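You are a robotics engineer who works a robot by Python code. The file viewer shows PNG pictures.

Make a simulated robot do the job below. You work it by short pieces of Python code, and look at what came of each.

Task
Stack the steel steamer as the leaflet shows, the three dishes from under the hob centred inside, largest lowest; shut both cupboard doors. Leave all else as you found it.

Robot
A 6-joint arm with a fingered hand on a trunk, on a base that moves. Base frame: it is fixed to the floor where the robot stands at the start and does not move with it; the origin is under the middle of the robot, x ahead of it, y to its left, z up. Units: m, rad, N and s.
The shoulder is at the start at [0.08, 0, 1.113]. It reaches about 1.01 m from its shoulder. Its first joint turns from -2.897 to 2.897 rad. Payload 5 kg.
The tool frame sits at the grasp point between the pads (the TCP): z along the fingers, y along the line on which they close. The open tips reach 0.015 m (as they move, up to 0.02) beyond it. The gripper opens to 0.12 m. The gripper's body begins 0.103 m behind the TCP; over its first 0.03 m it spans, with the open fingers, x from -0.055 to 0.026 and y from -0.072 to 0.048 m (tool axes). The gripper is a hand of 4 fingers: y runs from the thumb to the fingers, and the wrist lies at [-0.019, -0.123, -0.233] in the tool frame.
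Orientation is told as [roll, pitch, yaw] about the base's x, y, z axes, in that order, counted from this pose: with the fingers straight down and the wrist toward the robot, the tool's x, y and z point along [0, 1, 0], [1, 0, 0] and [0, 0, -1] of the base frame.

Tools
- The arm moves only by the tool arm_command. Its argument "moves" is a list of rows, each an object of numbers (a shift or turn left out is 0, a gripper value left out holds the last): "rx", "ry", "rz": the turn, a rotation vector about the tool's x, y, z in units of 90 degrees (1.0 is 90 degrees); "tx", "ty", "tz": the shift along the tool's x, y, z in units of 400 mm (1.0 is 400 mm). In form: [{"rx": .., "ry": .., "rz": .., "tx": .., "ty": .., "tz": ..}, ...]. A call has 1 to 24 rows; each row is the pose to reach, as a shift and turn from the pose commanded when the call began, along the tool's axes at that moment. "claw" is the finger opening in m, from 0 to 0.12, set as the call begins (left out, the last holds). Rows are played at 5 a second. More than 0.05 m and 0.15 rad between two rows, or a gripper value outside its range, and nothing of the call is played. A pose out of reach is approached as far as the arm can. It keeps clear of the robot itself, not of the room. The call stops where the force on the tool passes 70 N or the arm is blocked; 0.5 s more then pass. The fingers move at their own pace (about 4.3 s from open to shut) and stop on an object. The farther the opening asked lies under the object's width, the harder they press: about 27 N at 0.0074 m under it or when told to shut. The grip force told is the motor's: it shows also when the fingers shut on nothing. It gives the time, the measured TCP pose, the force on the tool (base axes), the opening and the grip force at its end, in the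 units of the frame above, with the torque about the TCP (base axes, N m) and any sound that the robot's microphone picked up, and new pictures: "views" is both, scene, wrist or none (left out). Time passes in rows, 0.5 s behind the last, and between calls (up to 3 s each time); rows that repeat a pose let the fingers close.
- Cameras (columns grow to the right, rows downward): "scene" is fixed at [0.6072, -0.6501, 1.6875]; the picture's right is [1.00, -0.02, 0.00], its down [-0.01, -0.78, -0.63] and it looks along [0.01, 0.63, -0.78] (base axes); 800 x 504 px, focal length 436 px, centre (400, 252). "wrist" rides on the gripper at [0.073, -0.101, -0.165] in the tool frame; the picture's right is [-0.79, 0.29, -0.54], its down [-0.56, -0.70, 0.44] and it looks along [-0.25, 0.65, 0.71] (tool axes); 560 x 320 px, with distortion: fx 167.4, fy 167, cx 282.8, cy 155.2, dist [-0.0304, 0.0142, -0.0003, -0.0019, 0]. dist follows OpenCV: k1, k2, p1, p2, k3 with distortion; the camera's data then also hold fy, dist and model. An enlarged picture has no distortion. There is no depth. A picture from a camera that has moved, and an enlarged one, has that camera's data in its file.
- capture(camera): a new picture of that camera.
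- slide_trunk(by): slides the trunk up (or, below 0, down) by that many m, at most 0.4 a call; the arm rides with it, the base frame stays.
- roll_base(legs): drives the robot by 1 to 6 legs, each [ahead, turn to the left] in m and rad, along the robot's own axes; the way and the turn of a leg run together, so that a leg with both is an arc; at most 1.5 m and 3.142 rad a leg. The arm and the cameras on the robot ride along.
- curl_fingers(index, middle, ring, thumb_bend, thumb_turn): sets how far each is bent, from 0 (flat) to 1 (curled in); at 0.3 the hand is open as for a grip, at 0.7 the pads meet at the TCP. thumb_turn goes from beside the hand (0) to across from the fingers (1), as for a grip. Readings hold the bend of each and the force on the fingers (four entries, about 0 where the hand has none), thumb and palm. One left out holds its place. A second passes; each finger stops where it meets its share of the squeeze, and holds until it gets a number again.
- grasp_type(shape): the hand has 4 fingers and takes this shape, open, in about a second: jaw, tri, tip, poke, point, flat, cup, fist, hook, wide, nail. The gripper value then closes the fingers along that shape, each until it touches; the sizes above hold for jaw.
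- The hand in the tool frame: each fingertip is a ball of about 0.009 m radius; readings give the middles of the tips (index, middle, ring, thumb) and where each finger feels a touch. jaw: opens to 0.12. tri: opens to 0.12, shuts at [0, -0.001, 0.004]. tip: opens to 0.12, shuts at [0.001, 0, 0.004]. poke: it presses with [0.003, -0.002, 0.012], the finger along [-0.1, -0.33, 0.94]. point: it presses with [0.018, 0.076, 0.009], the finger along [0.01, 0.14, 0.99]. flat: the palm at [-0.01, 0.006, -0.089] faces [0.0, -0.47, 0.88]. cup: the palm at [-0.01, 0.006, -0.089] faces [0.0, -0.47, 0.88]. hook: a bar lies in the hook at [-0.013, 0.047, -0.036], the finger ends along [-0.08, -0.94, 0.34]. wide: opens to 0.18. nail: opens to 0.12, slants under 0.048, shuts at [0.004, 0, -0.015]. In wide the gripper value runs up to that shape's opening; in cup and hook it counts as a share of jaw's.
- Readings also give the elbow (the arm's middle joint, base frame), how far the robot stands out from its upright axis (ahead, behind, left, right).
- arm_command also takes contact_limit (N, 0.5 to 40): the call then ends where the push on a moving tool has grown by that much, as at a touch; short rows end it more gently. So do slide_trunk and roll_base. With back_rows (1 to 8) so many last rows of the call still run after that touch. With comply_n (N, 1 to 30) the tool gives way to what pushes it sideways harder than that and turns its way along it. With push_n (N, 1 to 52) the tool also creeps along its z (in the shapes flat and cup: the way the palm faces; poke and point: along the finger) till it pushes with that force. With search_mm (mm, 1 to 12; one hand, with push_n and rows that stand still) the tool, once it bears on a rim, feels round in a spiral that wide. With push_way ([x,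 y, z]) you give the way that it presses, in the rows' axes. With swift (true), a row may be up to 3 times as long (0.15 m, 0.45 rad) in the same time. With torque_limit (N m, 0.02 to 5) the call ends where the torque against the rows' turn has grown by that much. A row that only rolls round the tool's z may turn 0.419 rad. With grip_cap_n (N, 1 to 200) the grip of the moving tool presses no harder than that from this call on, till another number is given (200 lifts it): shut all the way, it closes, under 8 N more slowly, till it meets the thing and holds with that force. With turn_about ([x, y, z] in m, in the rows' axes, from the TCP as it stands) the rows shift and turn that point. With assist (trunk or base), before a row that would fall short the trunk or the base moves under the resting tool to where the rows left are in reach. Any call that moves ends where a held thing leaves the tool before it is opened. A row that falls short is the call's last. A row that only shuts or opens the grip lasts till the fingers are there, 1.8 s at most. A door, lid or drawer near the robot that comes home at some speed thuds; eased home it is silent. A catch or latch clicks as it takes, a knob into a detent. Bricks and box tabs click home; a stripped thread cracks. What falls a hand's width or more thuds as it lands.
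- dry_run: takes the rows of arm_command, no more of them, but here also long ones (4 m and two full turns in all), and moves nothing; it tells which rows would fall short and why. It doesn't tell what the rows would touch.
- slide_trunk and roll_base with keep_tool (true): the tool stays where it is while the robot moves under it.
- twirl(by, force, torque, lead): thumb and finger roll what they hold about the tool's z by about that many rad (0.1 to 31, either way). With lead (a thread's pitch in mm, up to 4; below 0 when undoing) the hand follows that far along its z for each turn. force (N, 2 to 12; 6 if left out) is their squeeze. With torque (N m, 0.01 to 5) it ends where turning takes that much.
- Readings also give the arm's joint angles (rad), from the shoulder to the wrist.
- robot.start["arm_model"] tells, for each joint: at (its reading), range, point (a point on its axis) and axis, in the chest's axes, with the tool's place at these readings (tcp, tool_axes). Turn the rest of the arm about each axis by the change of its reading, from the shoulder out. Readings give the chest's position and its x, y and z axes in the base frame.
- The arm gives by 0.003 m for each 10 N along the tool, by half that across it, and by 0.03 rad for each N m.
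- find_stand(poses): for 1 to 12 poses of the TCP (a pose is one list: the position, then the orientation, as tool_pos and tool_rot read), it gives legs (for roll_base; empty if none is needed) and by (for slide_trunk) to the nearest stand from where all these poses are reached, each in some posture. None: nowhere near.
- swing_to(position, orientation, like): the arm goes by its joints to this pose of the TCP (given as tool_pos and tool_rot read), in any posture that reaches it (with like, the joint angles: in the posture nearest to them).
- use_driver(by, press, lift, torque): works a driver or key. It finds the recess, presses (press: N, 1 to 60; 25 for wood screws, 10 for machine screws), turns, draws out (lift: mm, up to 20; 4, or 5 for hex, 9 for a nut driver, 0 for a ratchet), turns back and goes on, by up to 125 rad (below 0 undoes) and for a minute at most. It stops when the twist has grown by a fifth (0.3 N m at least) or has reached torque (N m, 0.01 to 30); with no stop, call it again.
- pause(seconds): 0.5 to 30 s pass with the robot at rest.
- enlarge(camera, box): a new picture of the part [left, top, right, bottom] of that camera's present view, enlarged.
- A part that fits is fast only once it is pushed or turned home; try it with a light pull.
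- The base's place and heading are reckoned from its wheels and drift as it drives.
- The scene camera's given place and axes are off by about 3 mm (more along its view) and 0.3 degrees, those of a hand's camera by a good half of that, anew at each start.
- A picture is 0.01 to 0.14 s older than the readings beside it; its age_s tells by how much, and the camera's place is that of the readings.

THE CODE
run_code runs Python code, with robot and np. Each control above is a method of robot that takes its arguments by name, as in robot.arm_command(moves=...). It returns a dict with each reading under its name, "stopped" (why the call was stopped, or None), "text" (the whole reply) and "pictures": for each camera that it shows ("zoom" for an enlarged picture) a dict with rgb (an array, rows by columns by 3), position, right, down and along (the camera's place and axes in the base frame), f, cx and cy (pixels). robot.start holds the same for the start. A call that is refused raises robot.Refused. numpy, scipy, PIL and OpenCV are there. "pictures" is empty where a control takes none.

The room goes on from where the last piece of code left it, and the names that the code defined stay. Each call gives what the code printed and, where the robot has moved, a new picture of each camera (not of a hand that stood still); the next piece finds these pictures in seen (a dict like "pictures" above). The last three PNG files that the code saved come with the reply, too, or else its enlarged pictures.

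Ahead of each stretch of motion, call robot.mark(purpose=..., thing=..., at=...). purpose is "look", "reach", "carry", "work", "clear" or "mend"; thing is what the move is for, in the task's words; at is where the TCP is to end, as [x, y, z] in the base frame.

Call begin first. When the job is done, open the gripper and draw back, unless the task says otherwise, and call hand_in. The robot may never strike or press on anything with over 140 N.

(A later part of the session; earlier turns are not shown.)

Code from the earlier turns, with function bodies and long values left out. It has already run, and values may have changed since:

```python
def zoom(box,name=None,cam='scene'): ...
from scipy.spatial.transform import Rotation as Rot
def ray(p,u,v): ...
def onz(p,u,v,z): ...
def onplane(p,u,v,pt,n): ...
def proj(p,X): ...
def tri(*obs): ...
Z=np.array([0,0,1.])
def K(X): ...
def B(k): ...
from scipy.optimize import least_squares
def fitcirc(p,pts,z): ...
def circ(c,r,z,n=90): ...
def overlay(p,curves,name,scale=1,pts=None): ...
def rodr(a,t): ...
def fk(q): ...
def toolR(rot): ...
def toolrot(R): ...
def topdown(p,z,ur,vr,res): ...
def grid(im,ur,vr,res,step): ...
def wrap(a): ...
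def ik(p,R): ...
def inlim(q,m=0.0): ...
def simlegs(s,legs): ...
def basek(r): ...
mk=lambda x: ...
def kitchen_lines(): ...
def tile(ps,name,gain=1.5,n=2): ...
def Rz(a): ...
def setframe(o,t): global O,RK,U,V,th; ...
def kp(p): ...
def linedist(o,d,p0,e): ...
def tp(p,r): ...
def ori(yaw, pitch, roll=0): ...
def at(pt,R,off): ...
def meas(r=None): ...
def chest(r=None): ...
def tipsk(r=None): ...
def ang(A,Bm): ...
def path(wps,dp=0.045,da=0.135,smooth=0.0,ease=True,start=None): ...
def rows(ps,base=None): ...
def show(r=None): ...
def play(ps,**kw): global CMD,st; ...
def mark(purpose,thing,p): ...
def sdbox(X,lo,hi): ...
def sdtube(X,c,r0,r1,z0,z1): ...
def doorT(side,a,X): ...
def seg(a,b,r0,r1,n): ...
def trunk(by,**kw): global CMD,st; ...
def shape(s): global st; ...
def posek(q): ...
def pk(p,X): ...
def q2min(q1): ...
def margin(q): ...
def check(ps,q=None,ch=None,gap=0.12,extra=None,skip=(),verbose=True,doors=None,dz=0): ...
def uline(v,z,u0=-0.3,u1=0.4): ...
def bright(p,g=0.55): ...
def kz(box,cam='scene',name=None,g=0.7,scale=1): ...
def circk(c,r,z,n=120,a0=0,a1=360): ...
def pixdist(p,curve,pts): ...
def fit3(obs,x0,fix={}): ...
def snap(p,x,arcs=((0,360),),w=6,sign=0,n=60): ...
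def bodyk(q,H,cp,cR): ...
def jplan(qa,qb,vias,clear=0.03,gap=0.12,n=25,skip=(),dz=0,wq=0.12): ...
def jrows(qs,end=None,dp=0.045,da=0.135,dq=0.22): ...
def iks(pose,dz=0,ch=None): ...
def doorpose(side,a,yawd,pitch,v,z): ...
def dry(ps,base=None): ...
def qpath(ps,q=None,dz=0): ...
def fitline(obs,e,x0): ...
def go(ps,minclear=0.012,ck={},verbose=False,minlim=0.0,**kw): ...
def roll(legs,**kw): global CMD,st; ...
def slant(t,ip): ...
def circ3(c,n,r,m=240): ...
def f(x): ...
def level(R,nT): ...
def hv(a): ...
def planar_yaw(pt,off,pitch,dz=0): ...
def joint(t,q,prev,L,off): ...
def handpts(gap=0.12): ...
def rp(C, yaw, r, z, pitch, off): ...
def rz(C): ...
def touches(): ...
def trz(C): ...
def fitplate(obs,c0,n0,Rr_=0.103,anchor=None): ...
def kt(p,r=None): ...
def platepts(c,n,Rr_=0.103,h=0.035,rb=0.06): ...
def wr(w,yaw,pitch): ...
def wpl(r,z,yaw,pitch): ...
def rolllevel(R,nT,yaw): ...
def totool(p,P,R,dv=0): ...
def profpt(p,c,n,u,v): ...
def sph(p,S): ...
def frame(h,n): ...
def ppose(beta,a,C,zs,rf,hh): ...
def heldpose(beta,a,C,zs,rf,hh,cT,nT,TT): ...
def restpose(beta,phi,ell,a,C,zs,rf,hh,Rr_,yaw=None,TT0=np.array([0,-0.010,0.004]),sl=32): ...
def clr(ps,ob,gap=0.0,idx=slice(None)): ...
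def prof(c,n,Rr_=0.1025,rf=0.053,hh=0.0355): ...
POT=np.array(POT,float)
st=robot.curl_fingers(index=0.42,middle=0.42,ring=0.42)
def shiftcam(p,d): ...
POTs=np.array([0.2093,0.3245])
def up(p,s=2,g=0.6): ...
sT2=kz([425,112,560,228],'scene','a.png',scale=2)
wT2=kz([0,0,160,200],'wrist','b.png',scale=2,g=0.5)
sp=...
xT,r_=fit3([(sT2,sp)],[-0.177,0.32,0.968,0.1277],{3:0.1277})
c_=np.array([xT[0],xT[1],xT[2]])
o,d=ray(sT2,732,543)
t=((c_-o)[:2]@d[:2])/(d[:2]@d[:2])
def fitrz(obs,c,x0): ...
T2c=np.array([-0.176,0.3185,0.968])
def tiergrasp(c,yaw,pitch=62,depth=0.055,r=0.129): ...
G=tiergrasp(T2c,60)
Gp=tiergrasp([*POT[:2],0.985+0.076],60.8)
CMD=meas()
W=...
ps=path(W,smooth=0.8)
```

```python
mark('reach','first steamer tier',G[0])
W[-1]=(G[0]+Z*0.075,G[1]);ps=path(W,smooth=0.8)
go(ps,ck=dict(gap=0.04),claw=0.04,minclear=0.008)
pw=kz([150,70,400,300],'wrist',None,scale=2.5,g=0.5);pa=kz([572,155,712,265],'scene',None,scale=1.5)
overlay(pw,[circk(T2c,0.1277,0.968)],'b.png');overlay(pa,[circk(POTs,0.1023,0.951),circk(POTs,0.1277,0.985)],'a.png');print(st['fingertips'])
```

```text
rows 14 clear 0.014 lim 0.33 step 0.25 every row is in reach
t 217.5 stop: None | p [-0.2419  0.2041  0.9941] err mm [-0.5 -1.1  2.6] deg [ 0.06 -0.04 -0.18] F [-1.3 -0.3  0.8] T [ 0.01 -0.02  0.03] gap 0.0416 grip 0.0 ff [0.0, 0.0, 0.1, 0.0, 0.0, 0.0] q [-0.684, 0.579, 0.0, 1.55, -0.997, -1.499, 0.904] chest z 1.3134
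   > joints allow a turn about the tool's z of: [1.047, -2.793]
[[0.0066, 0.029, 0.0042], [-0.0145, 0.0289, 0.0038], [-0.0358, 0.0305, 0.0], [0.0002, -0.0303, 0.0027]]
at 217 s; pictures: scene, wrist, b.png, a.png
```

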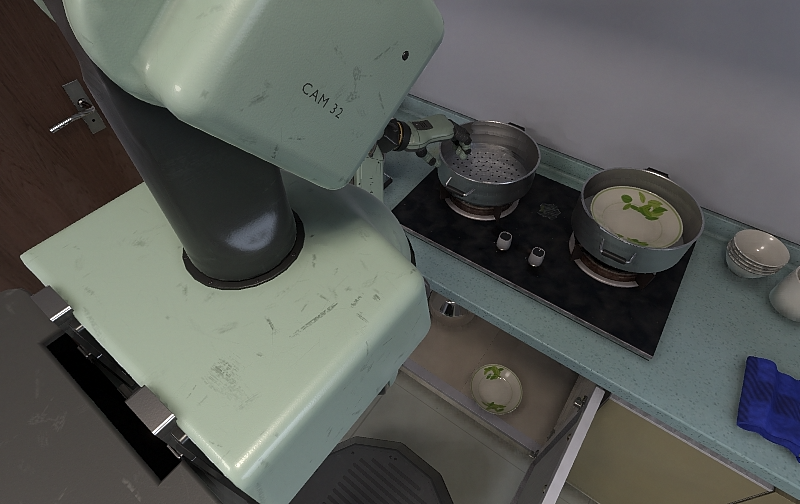

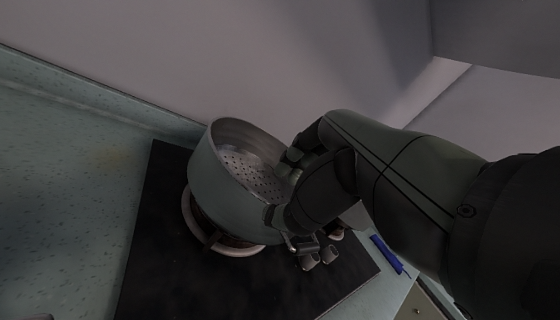

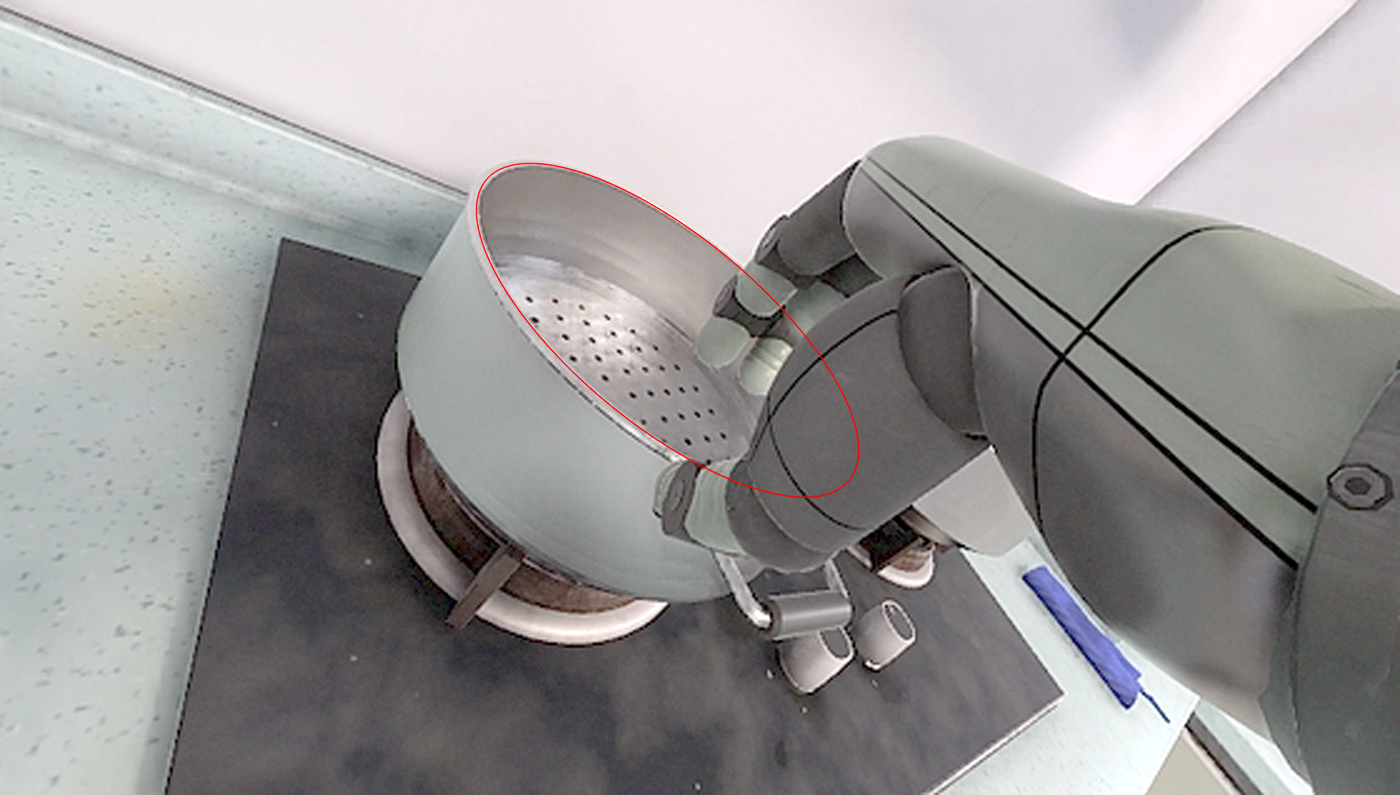

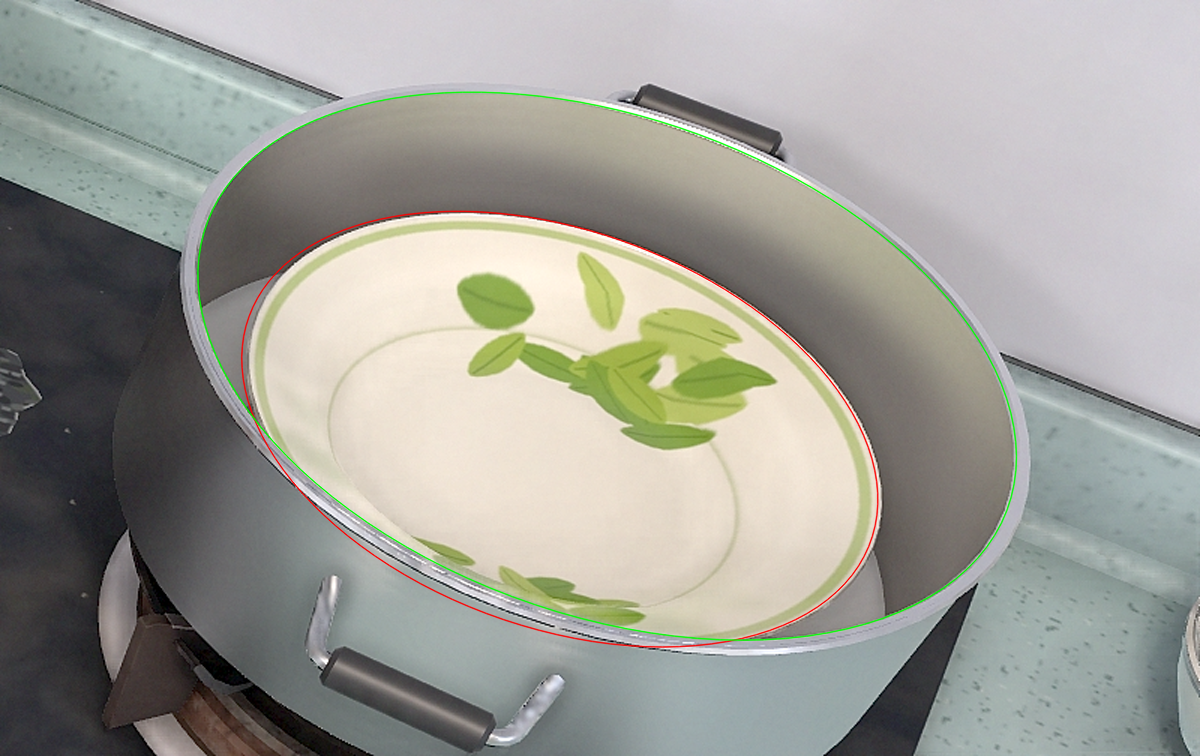

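```python
hp_=[onz(pa,*uv,0.965)-[*POTs,0] for uv in [(332,666),(484,733),(640,98),(780,146)]];d=(hp_[2]+hp_[3]-hp_[0]-hp_[1]);print(hp_,np.degrees(np.arctan2(d[1],d[0])))
ps=path([G],dp=0.02)
go(ps,ck=dict(gap=0.04),minclear=0.004)
play([G,G,G],claw=0)
print(st['fingertips']);rz(T2c);trz(T2c)
pw=kz([150,70,400,300],'wrist',None,scale=2.5,g=0.5);pa=kz([405,102,560,228],'scene',None,scale=1.5)
overlay(pw,[circk(T2c,0.1277,0.968)],'b.png');overlay(pa,[circk(xT,0.1277,xT[2])],'a.png')
```

```text
[array([-0.0235, -0.1665,  0.965 ]), array([ 0.0233, -0.1655,  0.965 ]), array([-0.0238,  0.165 ,  0.965 ]), array([0.0252, 0.1675, 0.965 ])] 89.86054980750114
rows 5 clear 0.005 lim 0.53 step 0.04 every row is in reach
t 218.8 stop: None | p [-0.2422  0.2038  0.9195] err mm [-0.8 -1.3  3. ] deg [ 0.09  0.01 -0.09] F [ 0.2  0.5 -1.8] T [-0.01  0.03  0.03] gap 0.0416 grip 0.0 ff [0.0, 0.1, 0.0, 0.0, 0.0, 0.1] q [-0.684, 0.513, 0.0, 1.44, -1.012, -1.403, 1.056] chest z 1.3133
   > joints allow a turn about the tool's z of: [1.396, -3.491]
t 221.5 stop: None | p [-0.2426  0.2045  0.9185] err mm [-1.2 -0.6  2. ] deg [-0.65  0.44  0.08] F [ 0.   0.  -0.5] T [-0.39  0.2   0.07] gap 0.0055 grip 27.0 ff [12.9, 7.8, 2.1, 0.1, 20.9, 0.1] q [-0.682, 0.515, 0.0, 1.442, -0.998, -1.408, 1.045] chest z 1.3133
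   > mean force: [0.35, 0.33, 0.04]
   > touch: [[0.0127, 0.0259, -0.043], [-0.0145, 0.0025, 0.0013], [-0.0373, 0.0101, -0.003], [0.0002, -0.0028, 0.0049]]
   > joints allow a turn about the tool's z of: [1.396, -3.491]
[[0.0082, 0.0098, 0.0032], [-0.0136, 0.0093, 0.0052], [-0.0356, 0.0161, 0.0002], [-0.0006, -0.0091, 0.0025]]
tips r,z [[0.1222, 0.9201], [0.122, 0.9181], [0.1226, 0.9257], [0.139, 0.9121]] [[0.0082, 0.0098, 0.0032], [-0.0136, 0.0093, 0.0052], [-0.0356, 0.0161, 0.0002], [-0.0006, -0.0091, 0.0025]]
touch r,z [(0.1294, 0.9686), (0.1299, 0.9185), (0.1296, 0.9258), (0.1323, 0.9129)]
at 221 s; pictures: scene, wrist, b.png, a.png
```

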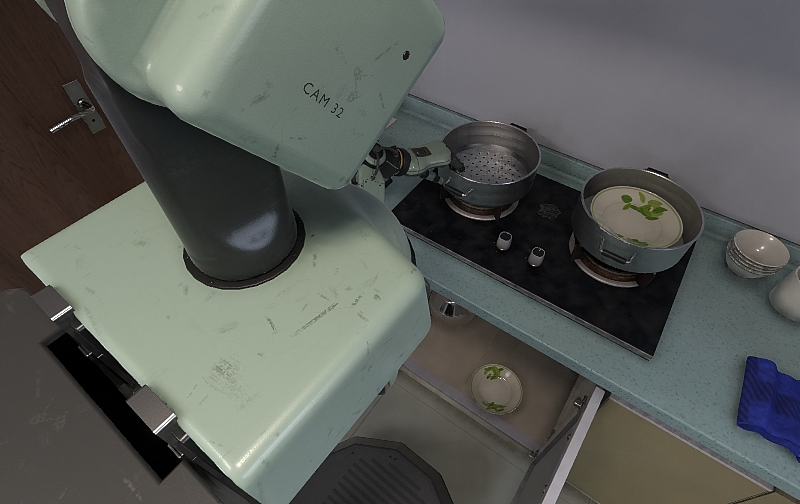

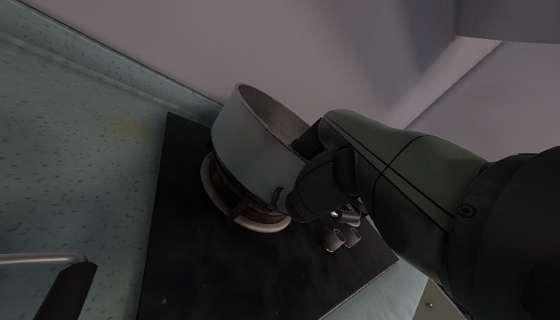

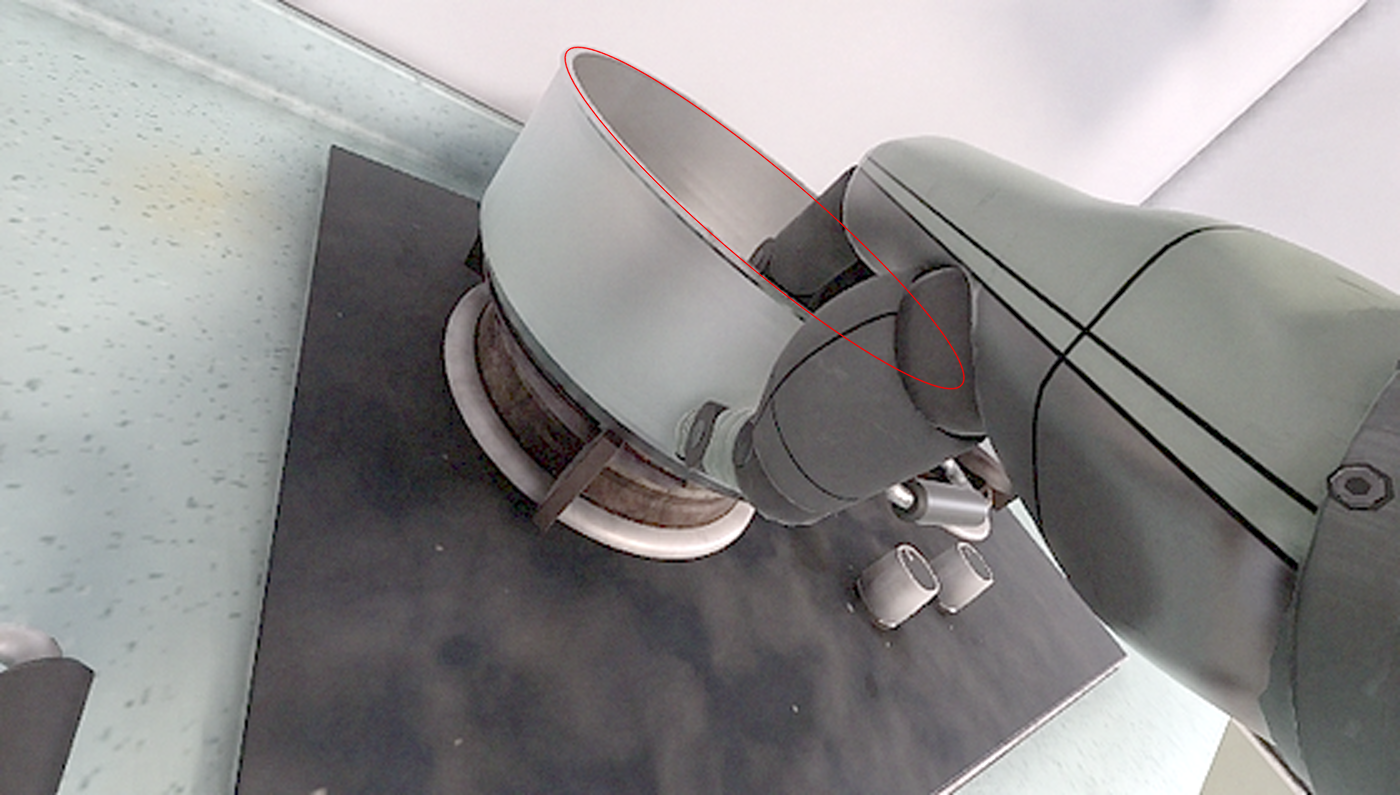

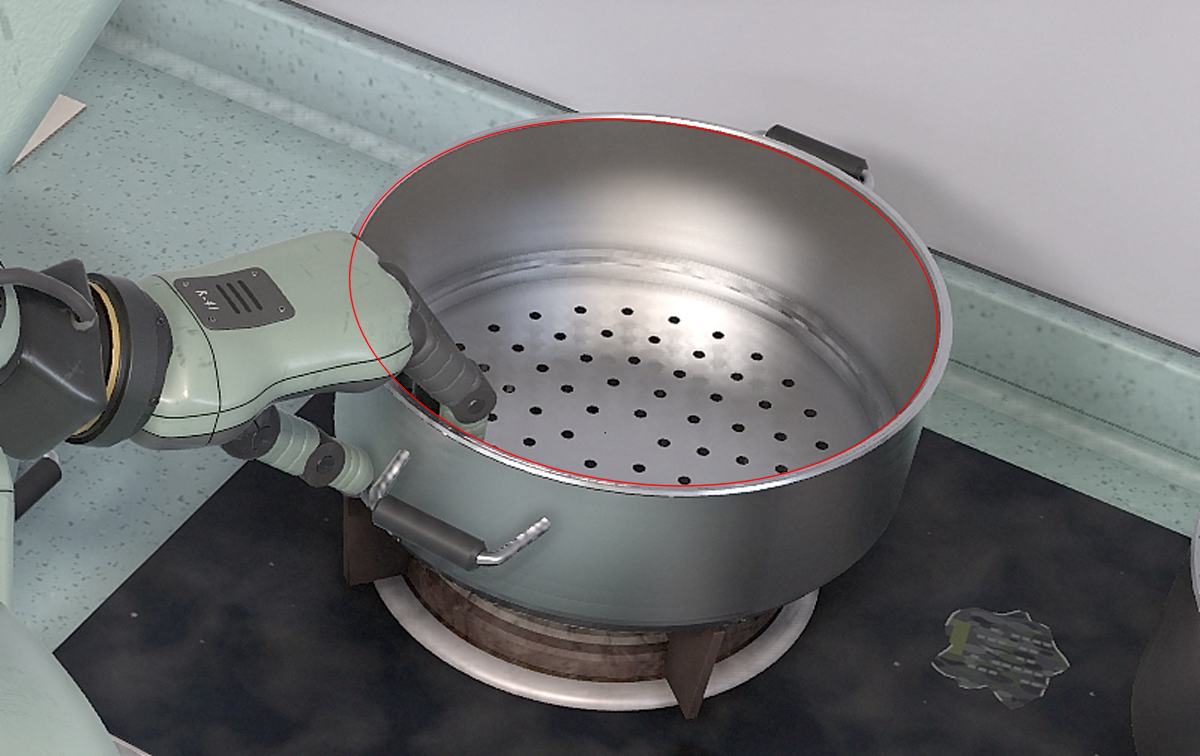

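```python
P,R=meas();tcT=R.T@(T2c-P);tnT=R.T@Z;thT=R.T@hv(89.2)
mark('carry','first steamer tier',Gp[0])
play([(G[0]+Z*z_,G[1]) for z_ in (0.004,0.009,0.016,0.026,0.036,0.042)])
print(st['fingertips']);P,R=meas()
pw=kz([150,70,400,300],'wrist',None,scale=2.5,g=0.5);pa=kz([405,92,560,218],'scene',None,scale=1.5)
def tprof(c,n): return [circ3(c,n,0.1277),circ3(c-n*0.077,n,0.130),circ3(c-n*0.086,n,0.120)]
overlay(kt(pw),tprof(tcT,tnT),'b.png');overlay(totool(pa,P,R,0.003),tprof(tcT,tnT),'a.png')
```

```text
t 223.2 stop: None | p [-0.2427  0.2045  0.9621] err mm [-1.3 -0.7  3.6] deg [-0.13  0.19  0.1 ] F [ 0.1 -0.  -3.4] T [-0.42  0.29  0.01] gap 0.0054 grip 27.3 ff [13.7, 7.4, 1.3, 0.0, 21.8, 0.1] q [-0.684, 0.55, 0.0, 1.508, -0.998, -1.461, 0.963] chest z 1.3133
   > touch: [[0.013, 0.0254, -0.0421], [-0.015, 0.0027, 0.0009], [-0.0373, 0.0086, -0.0045], [0.0005, -0.0035, 0.0046]]
   > joints allow a turn about the tool's z of: [1.571, -3.665]
[[0.0082, 0.0098, 0.0032], [-0.014, 0.0072, 0.0043], [-0.0348, 0.0152, 0.0], [-0.0006, -0.0091, 0.0025]]
at 223 s; pictures: scene, wrist, b.png, a.png
```

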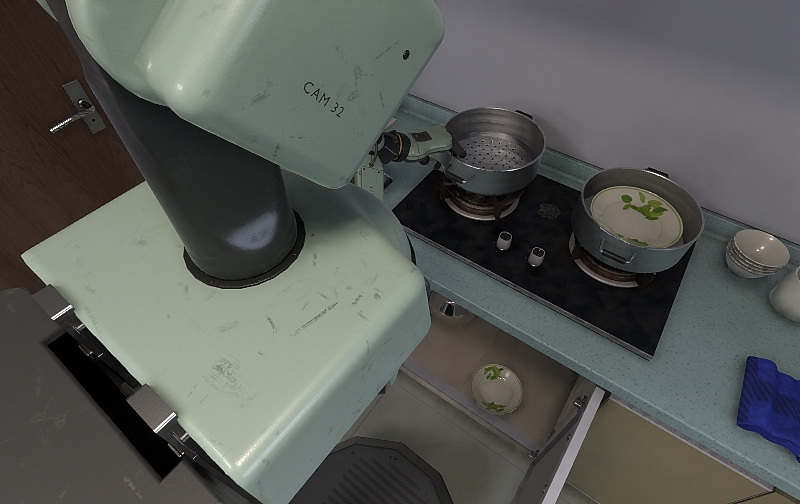

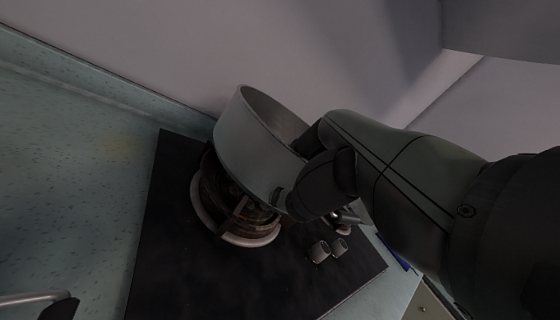

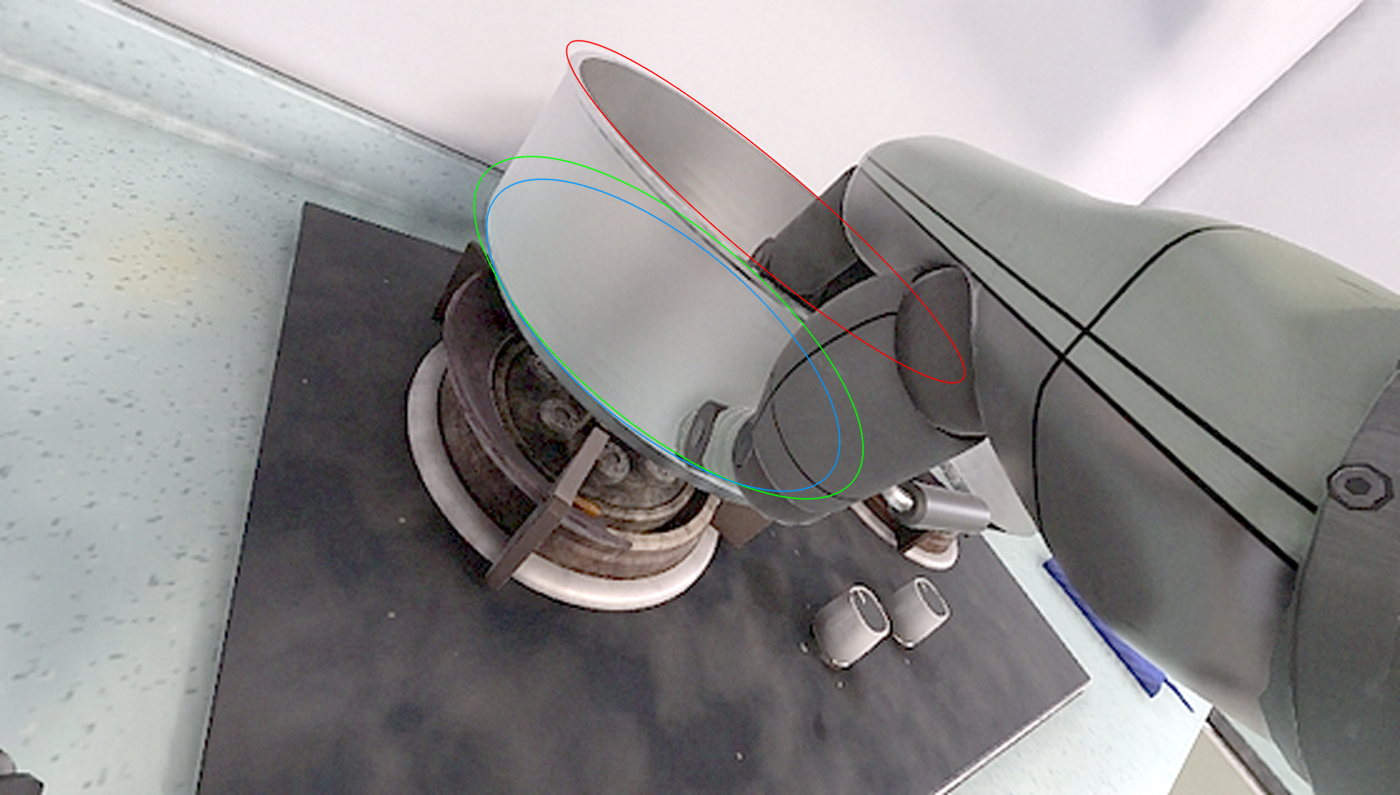

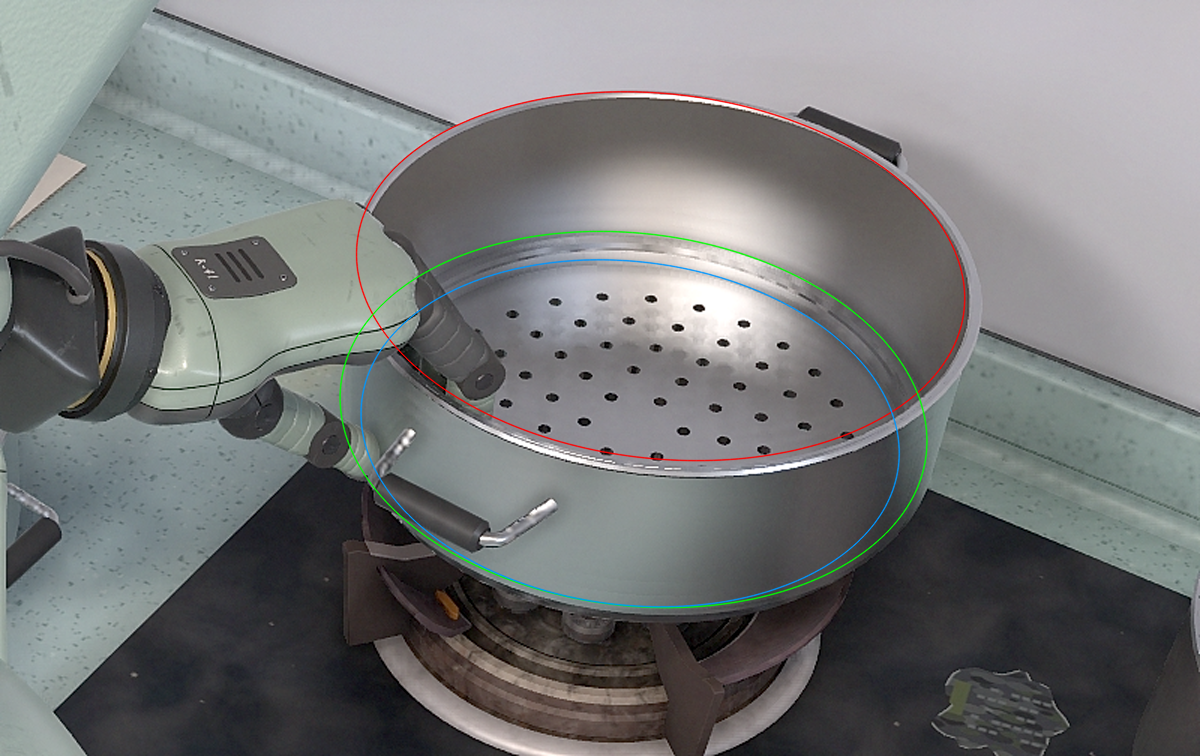

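```python
def tierpts(c,n,h):
    l=np.cross(n,h);Hn=[c-n*0.02+h*s*0.168+l*t for s in(-1,1) for t in(-0.03,0,0.03)]
    return np.vstack([np.c_[circ3(c-n*0.077,n,0.130,37),np.full(37,0.001)],np.c_[circ3(c-n*0.088,n,0.122,37),np.full(37,0.001)],np.c_[circ3(c,n,0.132,19),np.full(19,0.001)],np.c_[Hn,np.full(6,0.009)]])
TP=tierpts(tcT,tnT,thT)
Rp=ori(61.5,62);over=at([POT[0],POT[1],0.985+0.088+0.018],Rp,tcT)
ps=path([(G[0]+[0.03,0,0.12],G[1]),(G[0]+[0.12,0,0.145],G[1]),(over[0]+[-0.05,0,0.018],Rp),over],dp=0.035,smooth=0.8)
go(ps,ck=dict(gap=0.003,extra=TP,skip=('T2',)),minclear=0.012)
P,R=meas();print(st['fingertips'])
pw=kz([150,70,400,300],'wrist',None,scale=2.5,g=0.5);pa=kz([565,125,735,265],'scene',None,scale=2)
overlay(kt(pw),tprof(tcT,tnT)[:1],'b.png');overlay(totool(pa,P,R,0.003),tprof(tcT,tnT)[:0],'a.png')
```

```text
rows 14 clear 0.017 lim 0.46 step 0.08 every row is in reach
t 226.4 stop: None | p [0.1459 0.2055 1.0408] err mm [-0.  -0.5  1.1] deg [0.51 0.18 0.08] F [ 0.1  0.1 -4.4] T [-0.48  0.29  0.04] gap 0.0048 grip 26.5 ff [13.3, 7.4, 0.8, 0.0, 20.9, 0.1] q [0.079, 0.408, 0.0, 2.023, -0.358, -1.335, 0.26] chest z 1.3131
   > touch: [[0.0128, 0.0255, -0.0433], [-0.014, 0.0021, 0.0014], [-0.0371, 0.0065, -0.0037], [0.001, -0.0029, 0.005]]
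   > joints allow a turn about the tool's z of: [1.396, -1.92]
[[0.0082, 0.0098, 0.0032], [-0.014, 0.0072, 0.0043], [-0.0349, 0.0129, -0.0017], [0.0011, -0.0095, 0.002]]
at 226 s; pictures: scene, wrist, b.png, a.png
```

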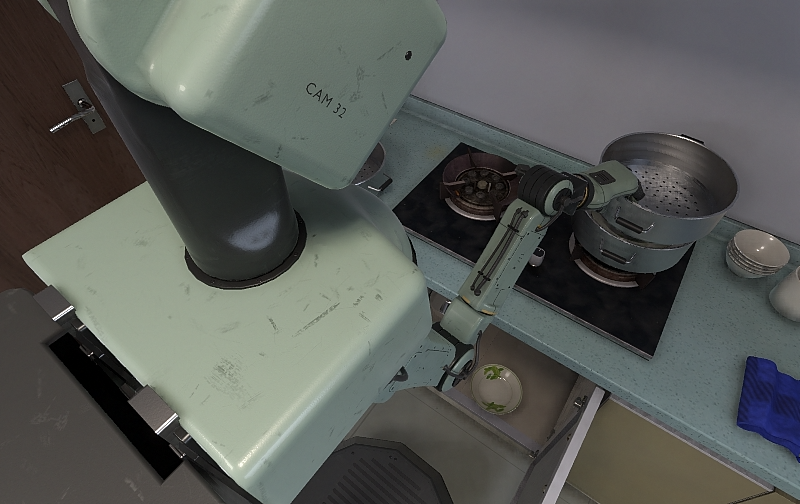

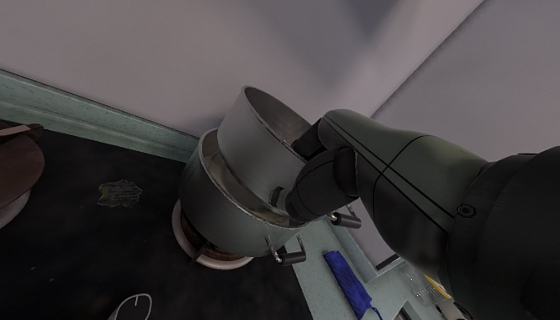

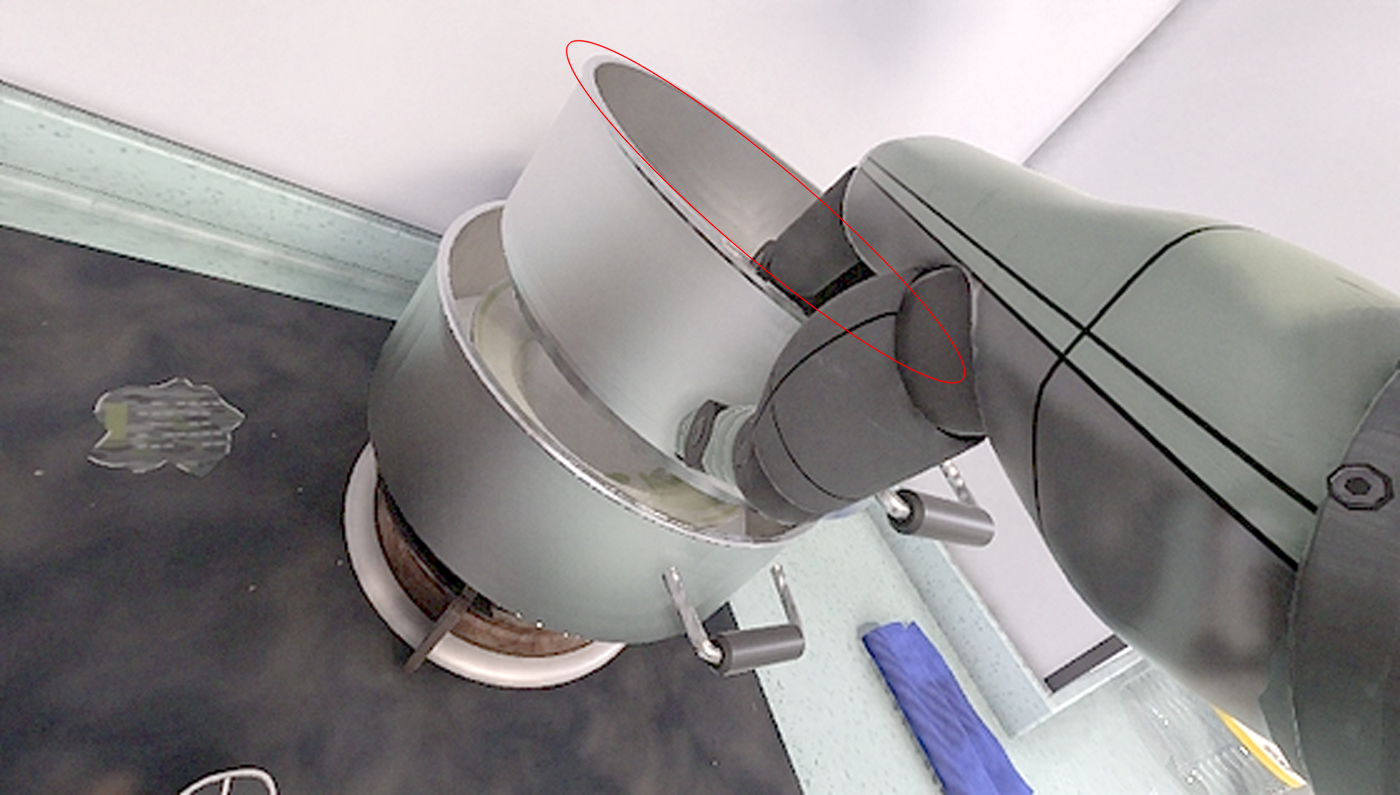

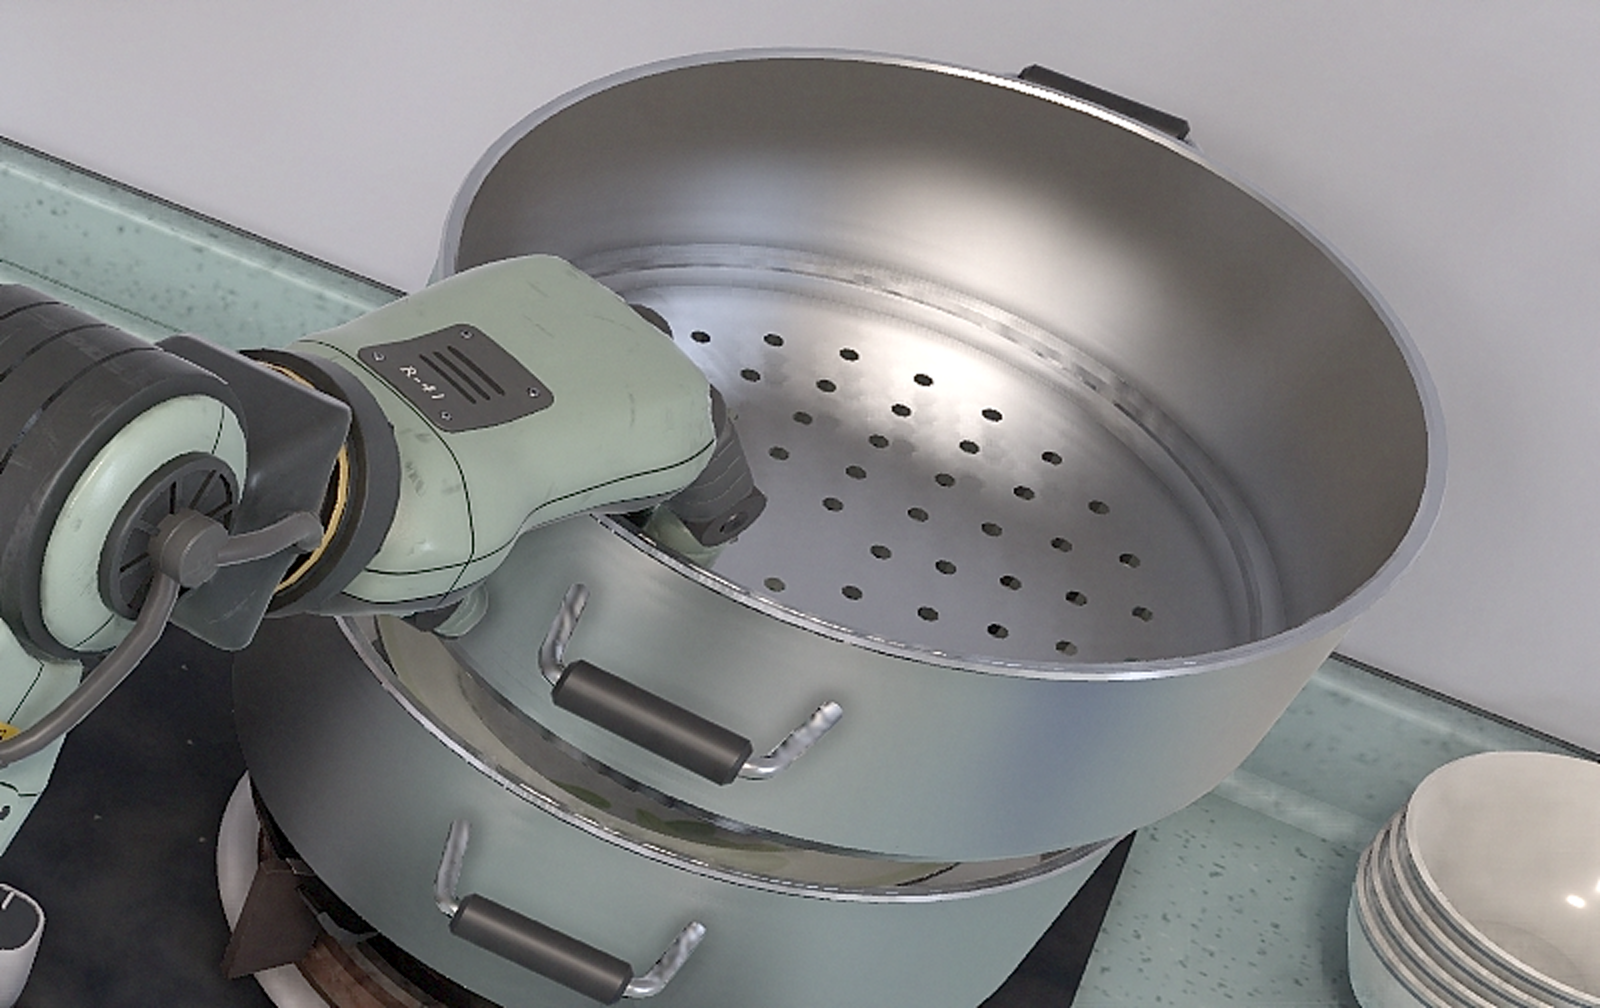

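```python
def fitrings(obs,c0,n0):
    # obs: (picture, points, radius, depth below the rim)
    def f(x):
        n=Rot.from_rotvec(x[3:6]).apply(n0)
        return np.concatenate([pixdist(p,circ3(x[:3]-n*d,n,r,360),pts) for p,pts,r,d in obs]+[[np.dot(x[3:6],n0)*0.1]])
    s=least_squares(f,[*c0,0,0,0],loss='soft_l1',f_scale=0.001);x=s.x
    return x[:3],Rot.from_rotvec(x[3:6]).apply(n0),np.sqrt(np.mean(s.fun**2))
sp=[(456,270),(470,205),(530,132),(650,76),(800,58),(950,75),(1100,122),(1240,198),(1350,298),(1415,400),(1428,460),(1408,540),(1340,610),(1230,655),(1100,667),(950,655),(800,617),(680,562),(610,516)]
so=[(701,337),(773,340),(849,355),(923,380),(992,415),(1052,458),(1099,508),(1129,561),(1141,613)]
wp=[(594,75),(608,63),(650,76),(720,118),(815,195),(605,108),(650,165),(700,214),(750,259),(808,305)]
cw0,nw0=P+R@tcT,R@tnT
print('scene',fitrings([(pa,sp,0.1277,0),(pa,so,0.0943,0.0835)],cw0,nw0))
print('wrist',fitrings([(pw,wp,0.1277,0)],cw0,nw0))
pas=shiftcam(pa,[0,-0.0035,0])
cw,nw,r_=fitrings([(pas,sp,0.1277,0),(pas,so,0.0943,0.0835),(pw,wp,0.1277,0)],cw0,nw0);print('both',cw,nw,r_,'bottom centre',cw-nw*0.086,'POT',POT)
wpot=[(505,207),(470,218),(451,260),(460,320),(500,385),(560,445),(650,506),(740,537),(780,538)]
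print('pot in wrist',fit3([(pw,wpot)],[*POT[:2],0.985,0.1277],{3:0.1277}))
hq=[onplane(pas,*uv,cw-nw*0.02,nw)-cw for uv in [(566,682),(738,762),(1028,80),(1185,138)]];d=hq[2]+hq[3]-hq[0]-hq[1];print(hq,np.degrees(np.arctan2(d[1],d[0])))
overlay(pw,tprof(cw,nw)+[circk(POT,0.1277,0.985)],'b.png');overlay(pas,tprof(cw,nw),'a.png')
kz([360,230,500,320],'wrist','c.png',scale=2,g=0.5);
```

```text
scene (array([0.219 , 0.313 , 1.0947]), array([-0.0164, -0.0436,  0.9989]), np.float64(0.0005583959674672732))
wrist (array([0.2363, 0.3535, 1.0853]), array([-0.022 , -0.0477,  0.9986]), np.float64(0.00025481205796555443))
both [0.2195 0.3125 1.0928] [-0.0131 -0.0404  0.9991] 0.0010429749742210373 bottom centre [0.2207 0.3159 1.0069] POT [0.2093 0.321 ]
pot in wrist (array([0.2094, 0.3197, 0.9846, 0.1277]), np.float64(0.0006314336267066108))
[array([-0.04  , -0.1633, -0.0272]), array([ 0.0067, -0.1664, -0.0267]), array([-0.0061,  0.1691, -0.0133]), array([ 0.0413,  0.1654, -0.0128])] 84.11318288566787
at 226 s; pictures: b.png, a.png, c.png
```

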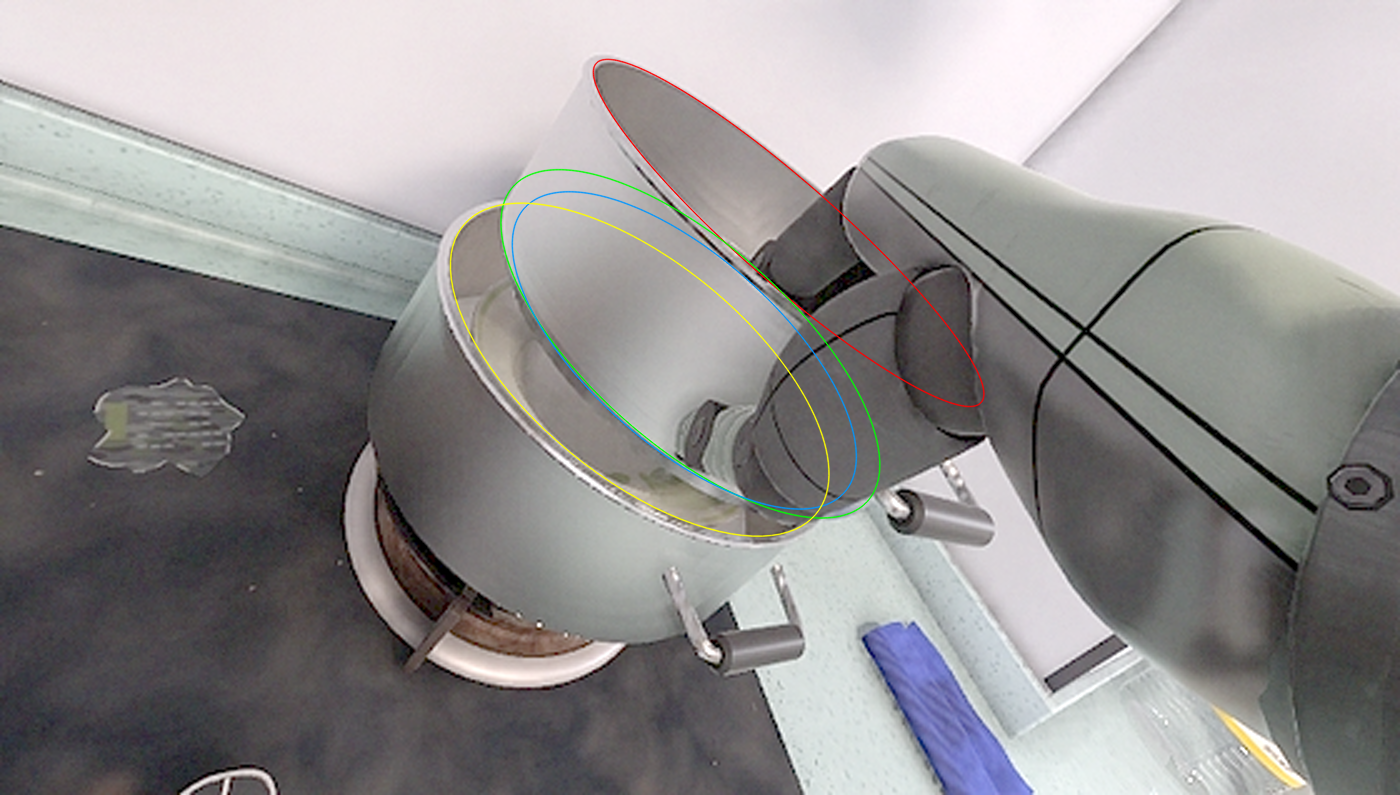

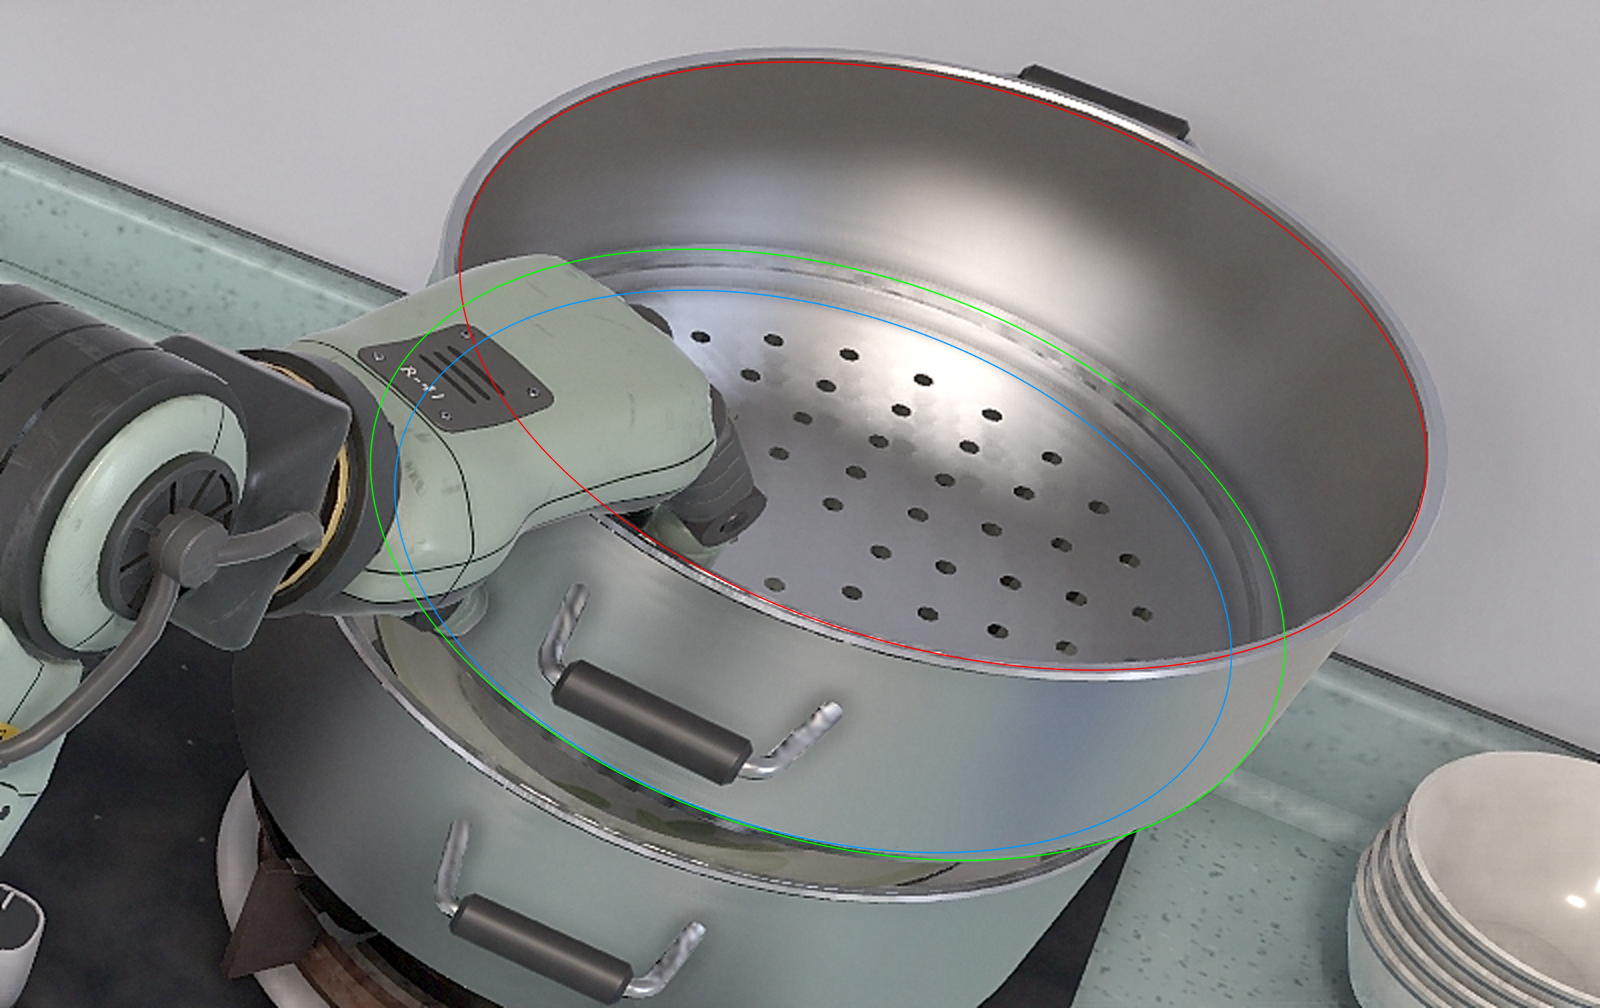

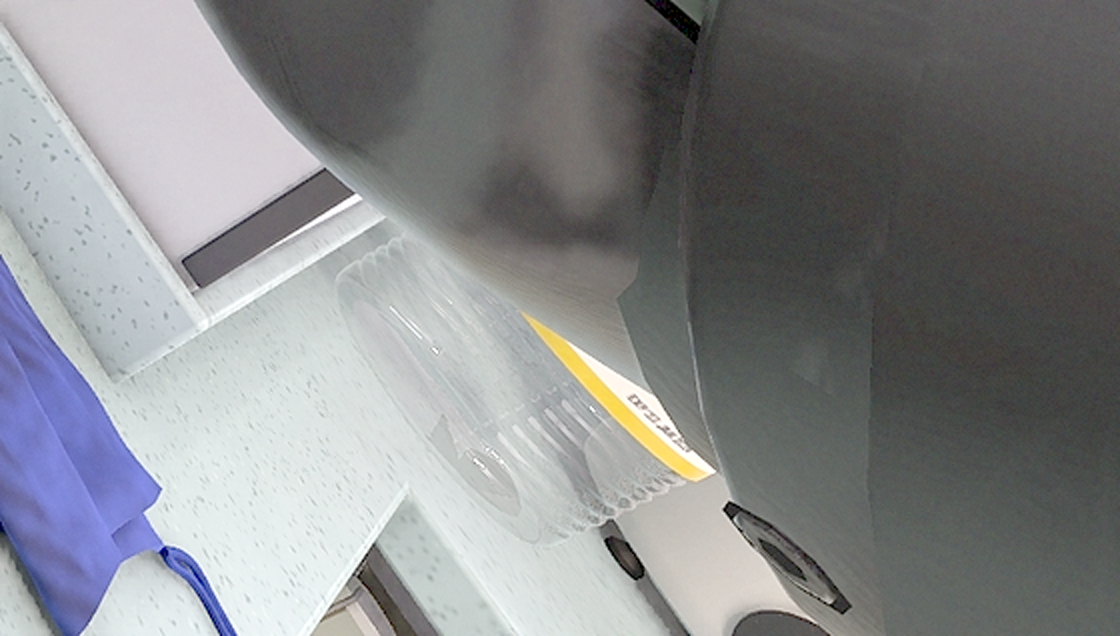

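```python
tcT=R.T@(cw-P);tnT=R.T@nw;thT=R.T@(d/np.linalg.norm(d))
Rp=frame(hv(89.9),Z)@frame(thT,tnT).T
seat=at([POT[0],POT[1]+0.0003,0.985+0.076],Rp,tcT)
CMD=meas();ps=path([(seat[0]+Z*0.018,Rp)],dp=0.005,da=0.03)
go(ps,ck=dict(gap=0.003,skip=('T2',)),minclear=0.012)
P,R=meas();print(st['fingertips'])
pw=kz([170,70,370,270],'wrist',None,scale=2.5,g=0.5);pa=kz([565,125,735,265],'scene',None,scale=2);pas=shiftcam(pa,[0,-0.0035,0])
overlay(pw,tprof(P+R@tcT,R@tnT)+[circk(POT,0.1277,0.985)],'b.png');overlay(pas,tprof(P+R@tcT,R@tnT),'a.png');print(P+R@tcT,R@tnT)
```

```text
rows 5 clear 0.031 lim 0.54 step 0.04 every row is in reach
t 227.7 stop: None | p [0.1469 0.2034 1.0324] err mm [ 0.5 -2.   0.1] deg [-0.49 -0.09 -0.2 ] F [-1.5 -0.5 -4.4] T [-0.44  0.22 -0.02] gap 0.0048 grip 27.2 ff [13.0, 7.7, 1.2, 0.1, 21.1, 0.0] q [0.129, 0.419, 0.0, 2.018, -0.218, -1.361, 0.152] chest z 1.3131
   > touch: [[0.0123, 0.0251, -0.0428], [-0.0135, 0.0034, 0.0017], [-0.0371, 0.0055, -0.0045], [0.0012, -0.003, 0.005]]
   > joints allow a turn about the tool's z of: [1.571, -1.92]
[[0.0082, 0.0098, 0.0032], [-0.014, 0.0072, 0.0043], [-0.0349, 0.0129, -0.0017], [0.0011, -0.0095, 0.002]]
[0.2101 0.3195 1.0782] [-0.0016  0.0085  1.    ]
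at 228 s; pictures: scene, wrist, b.png, a.png
```

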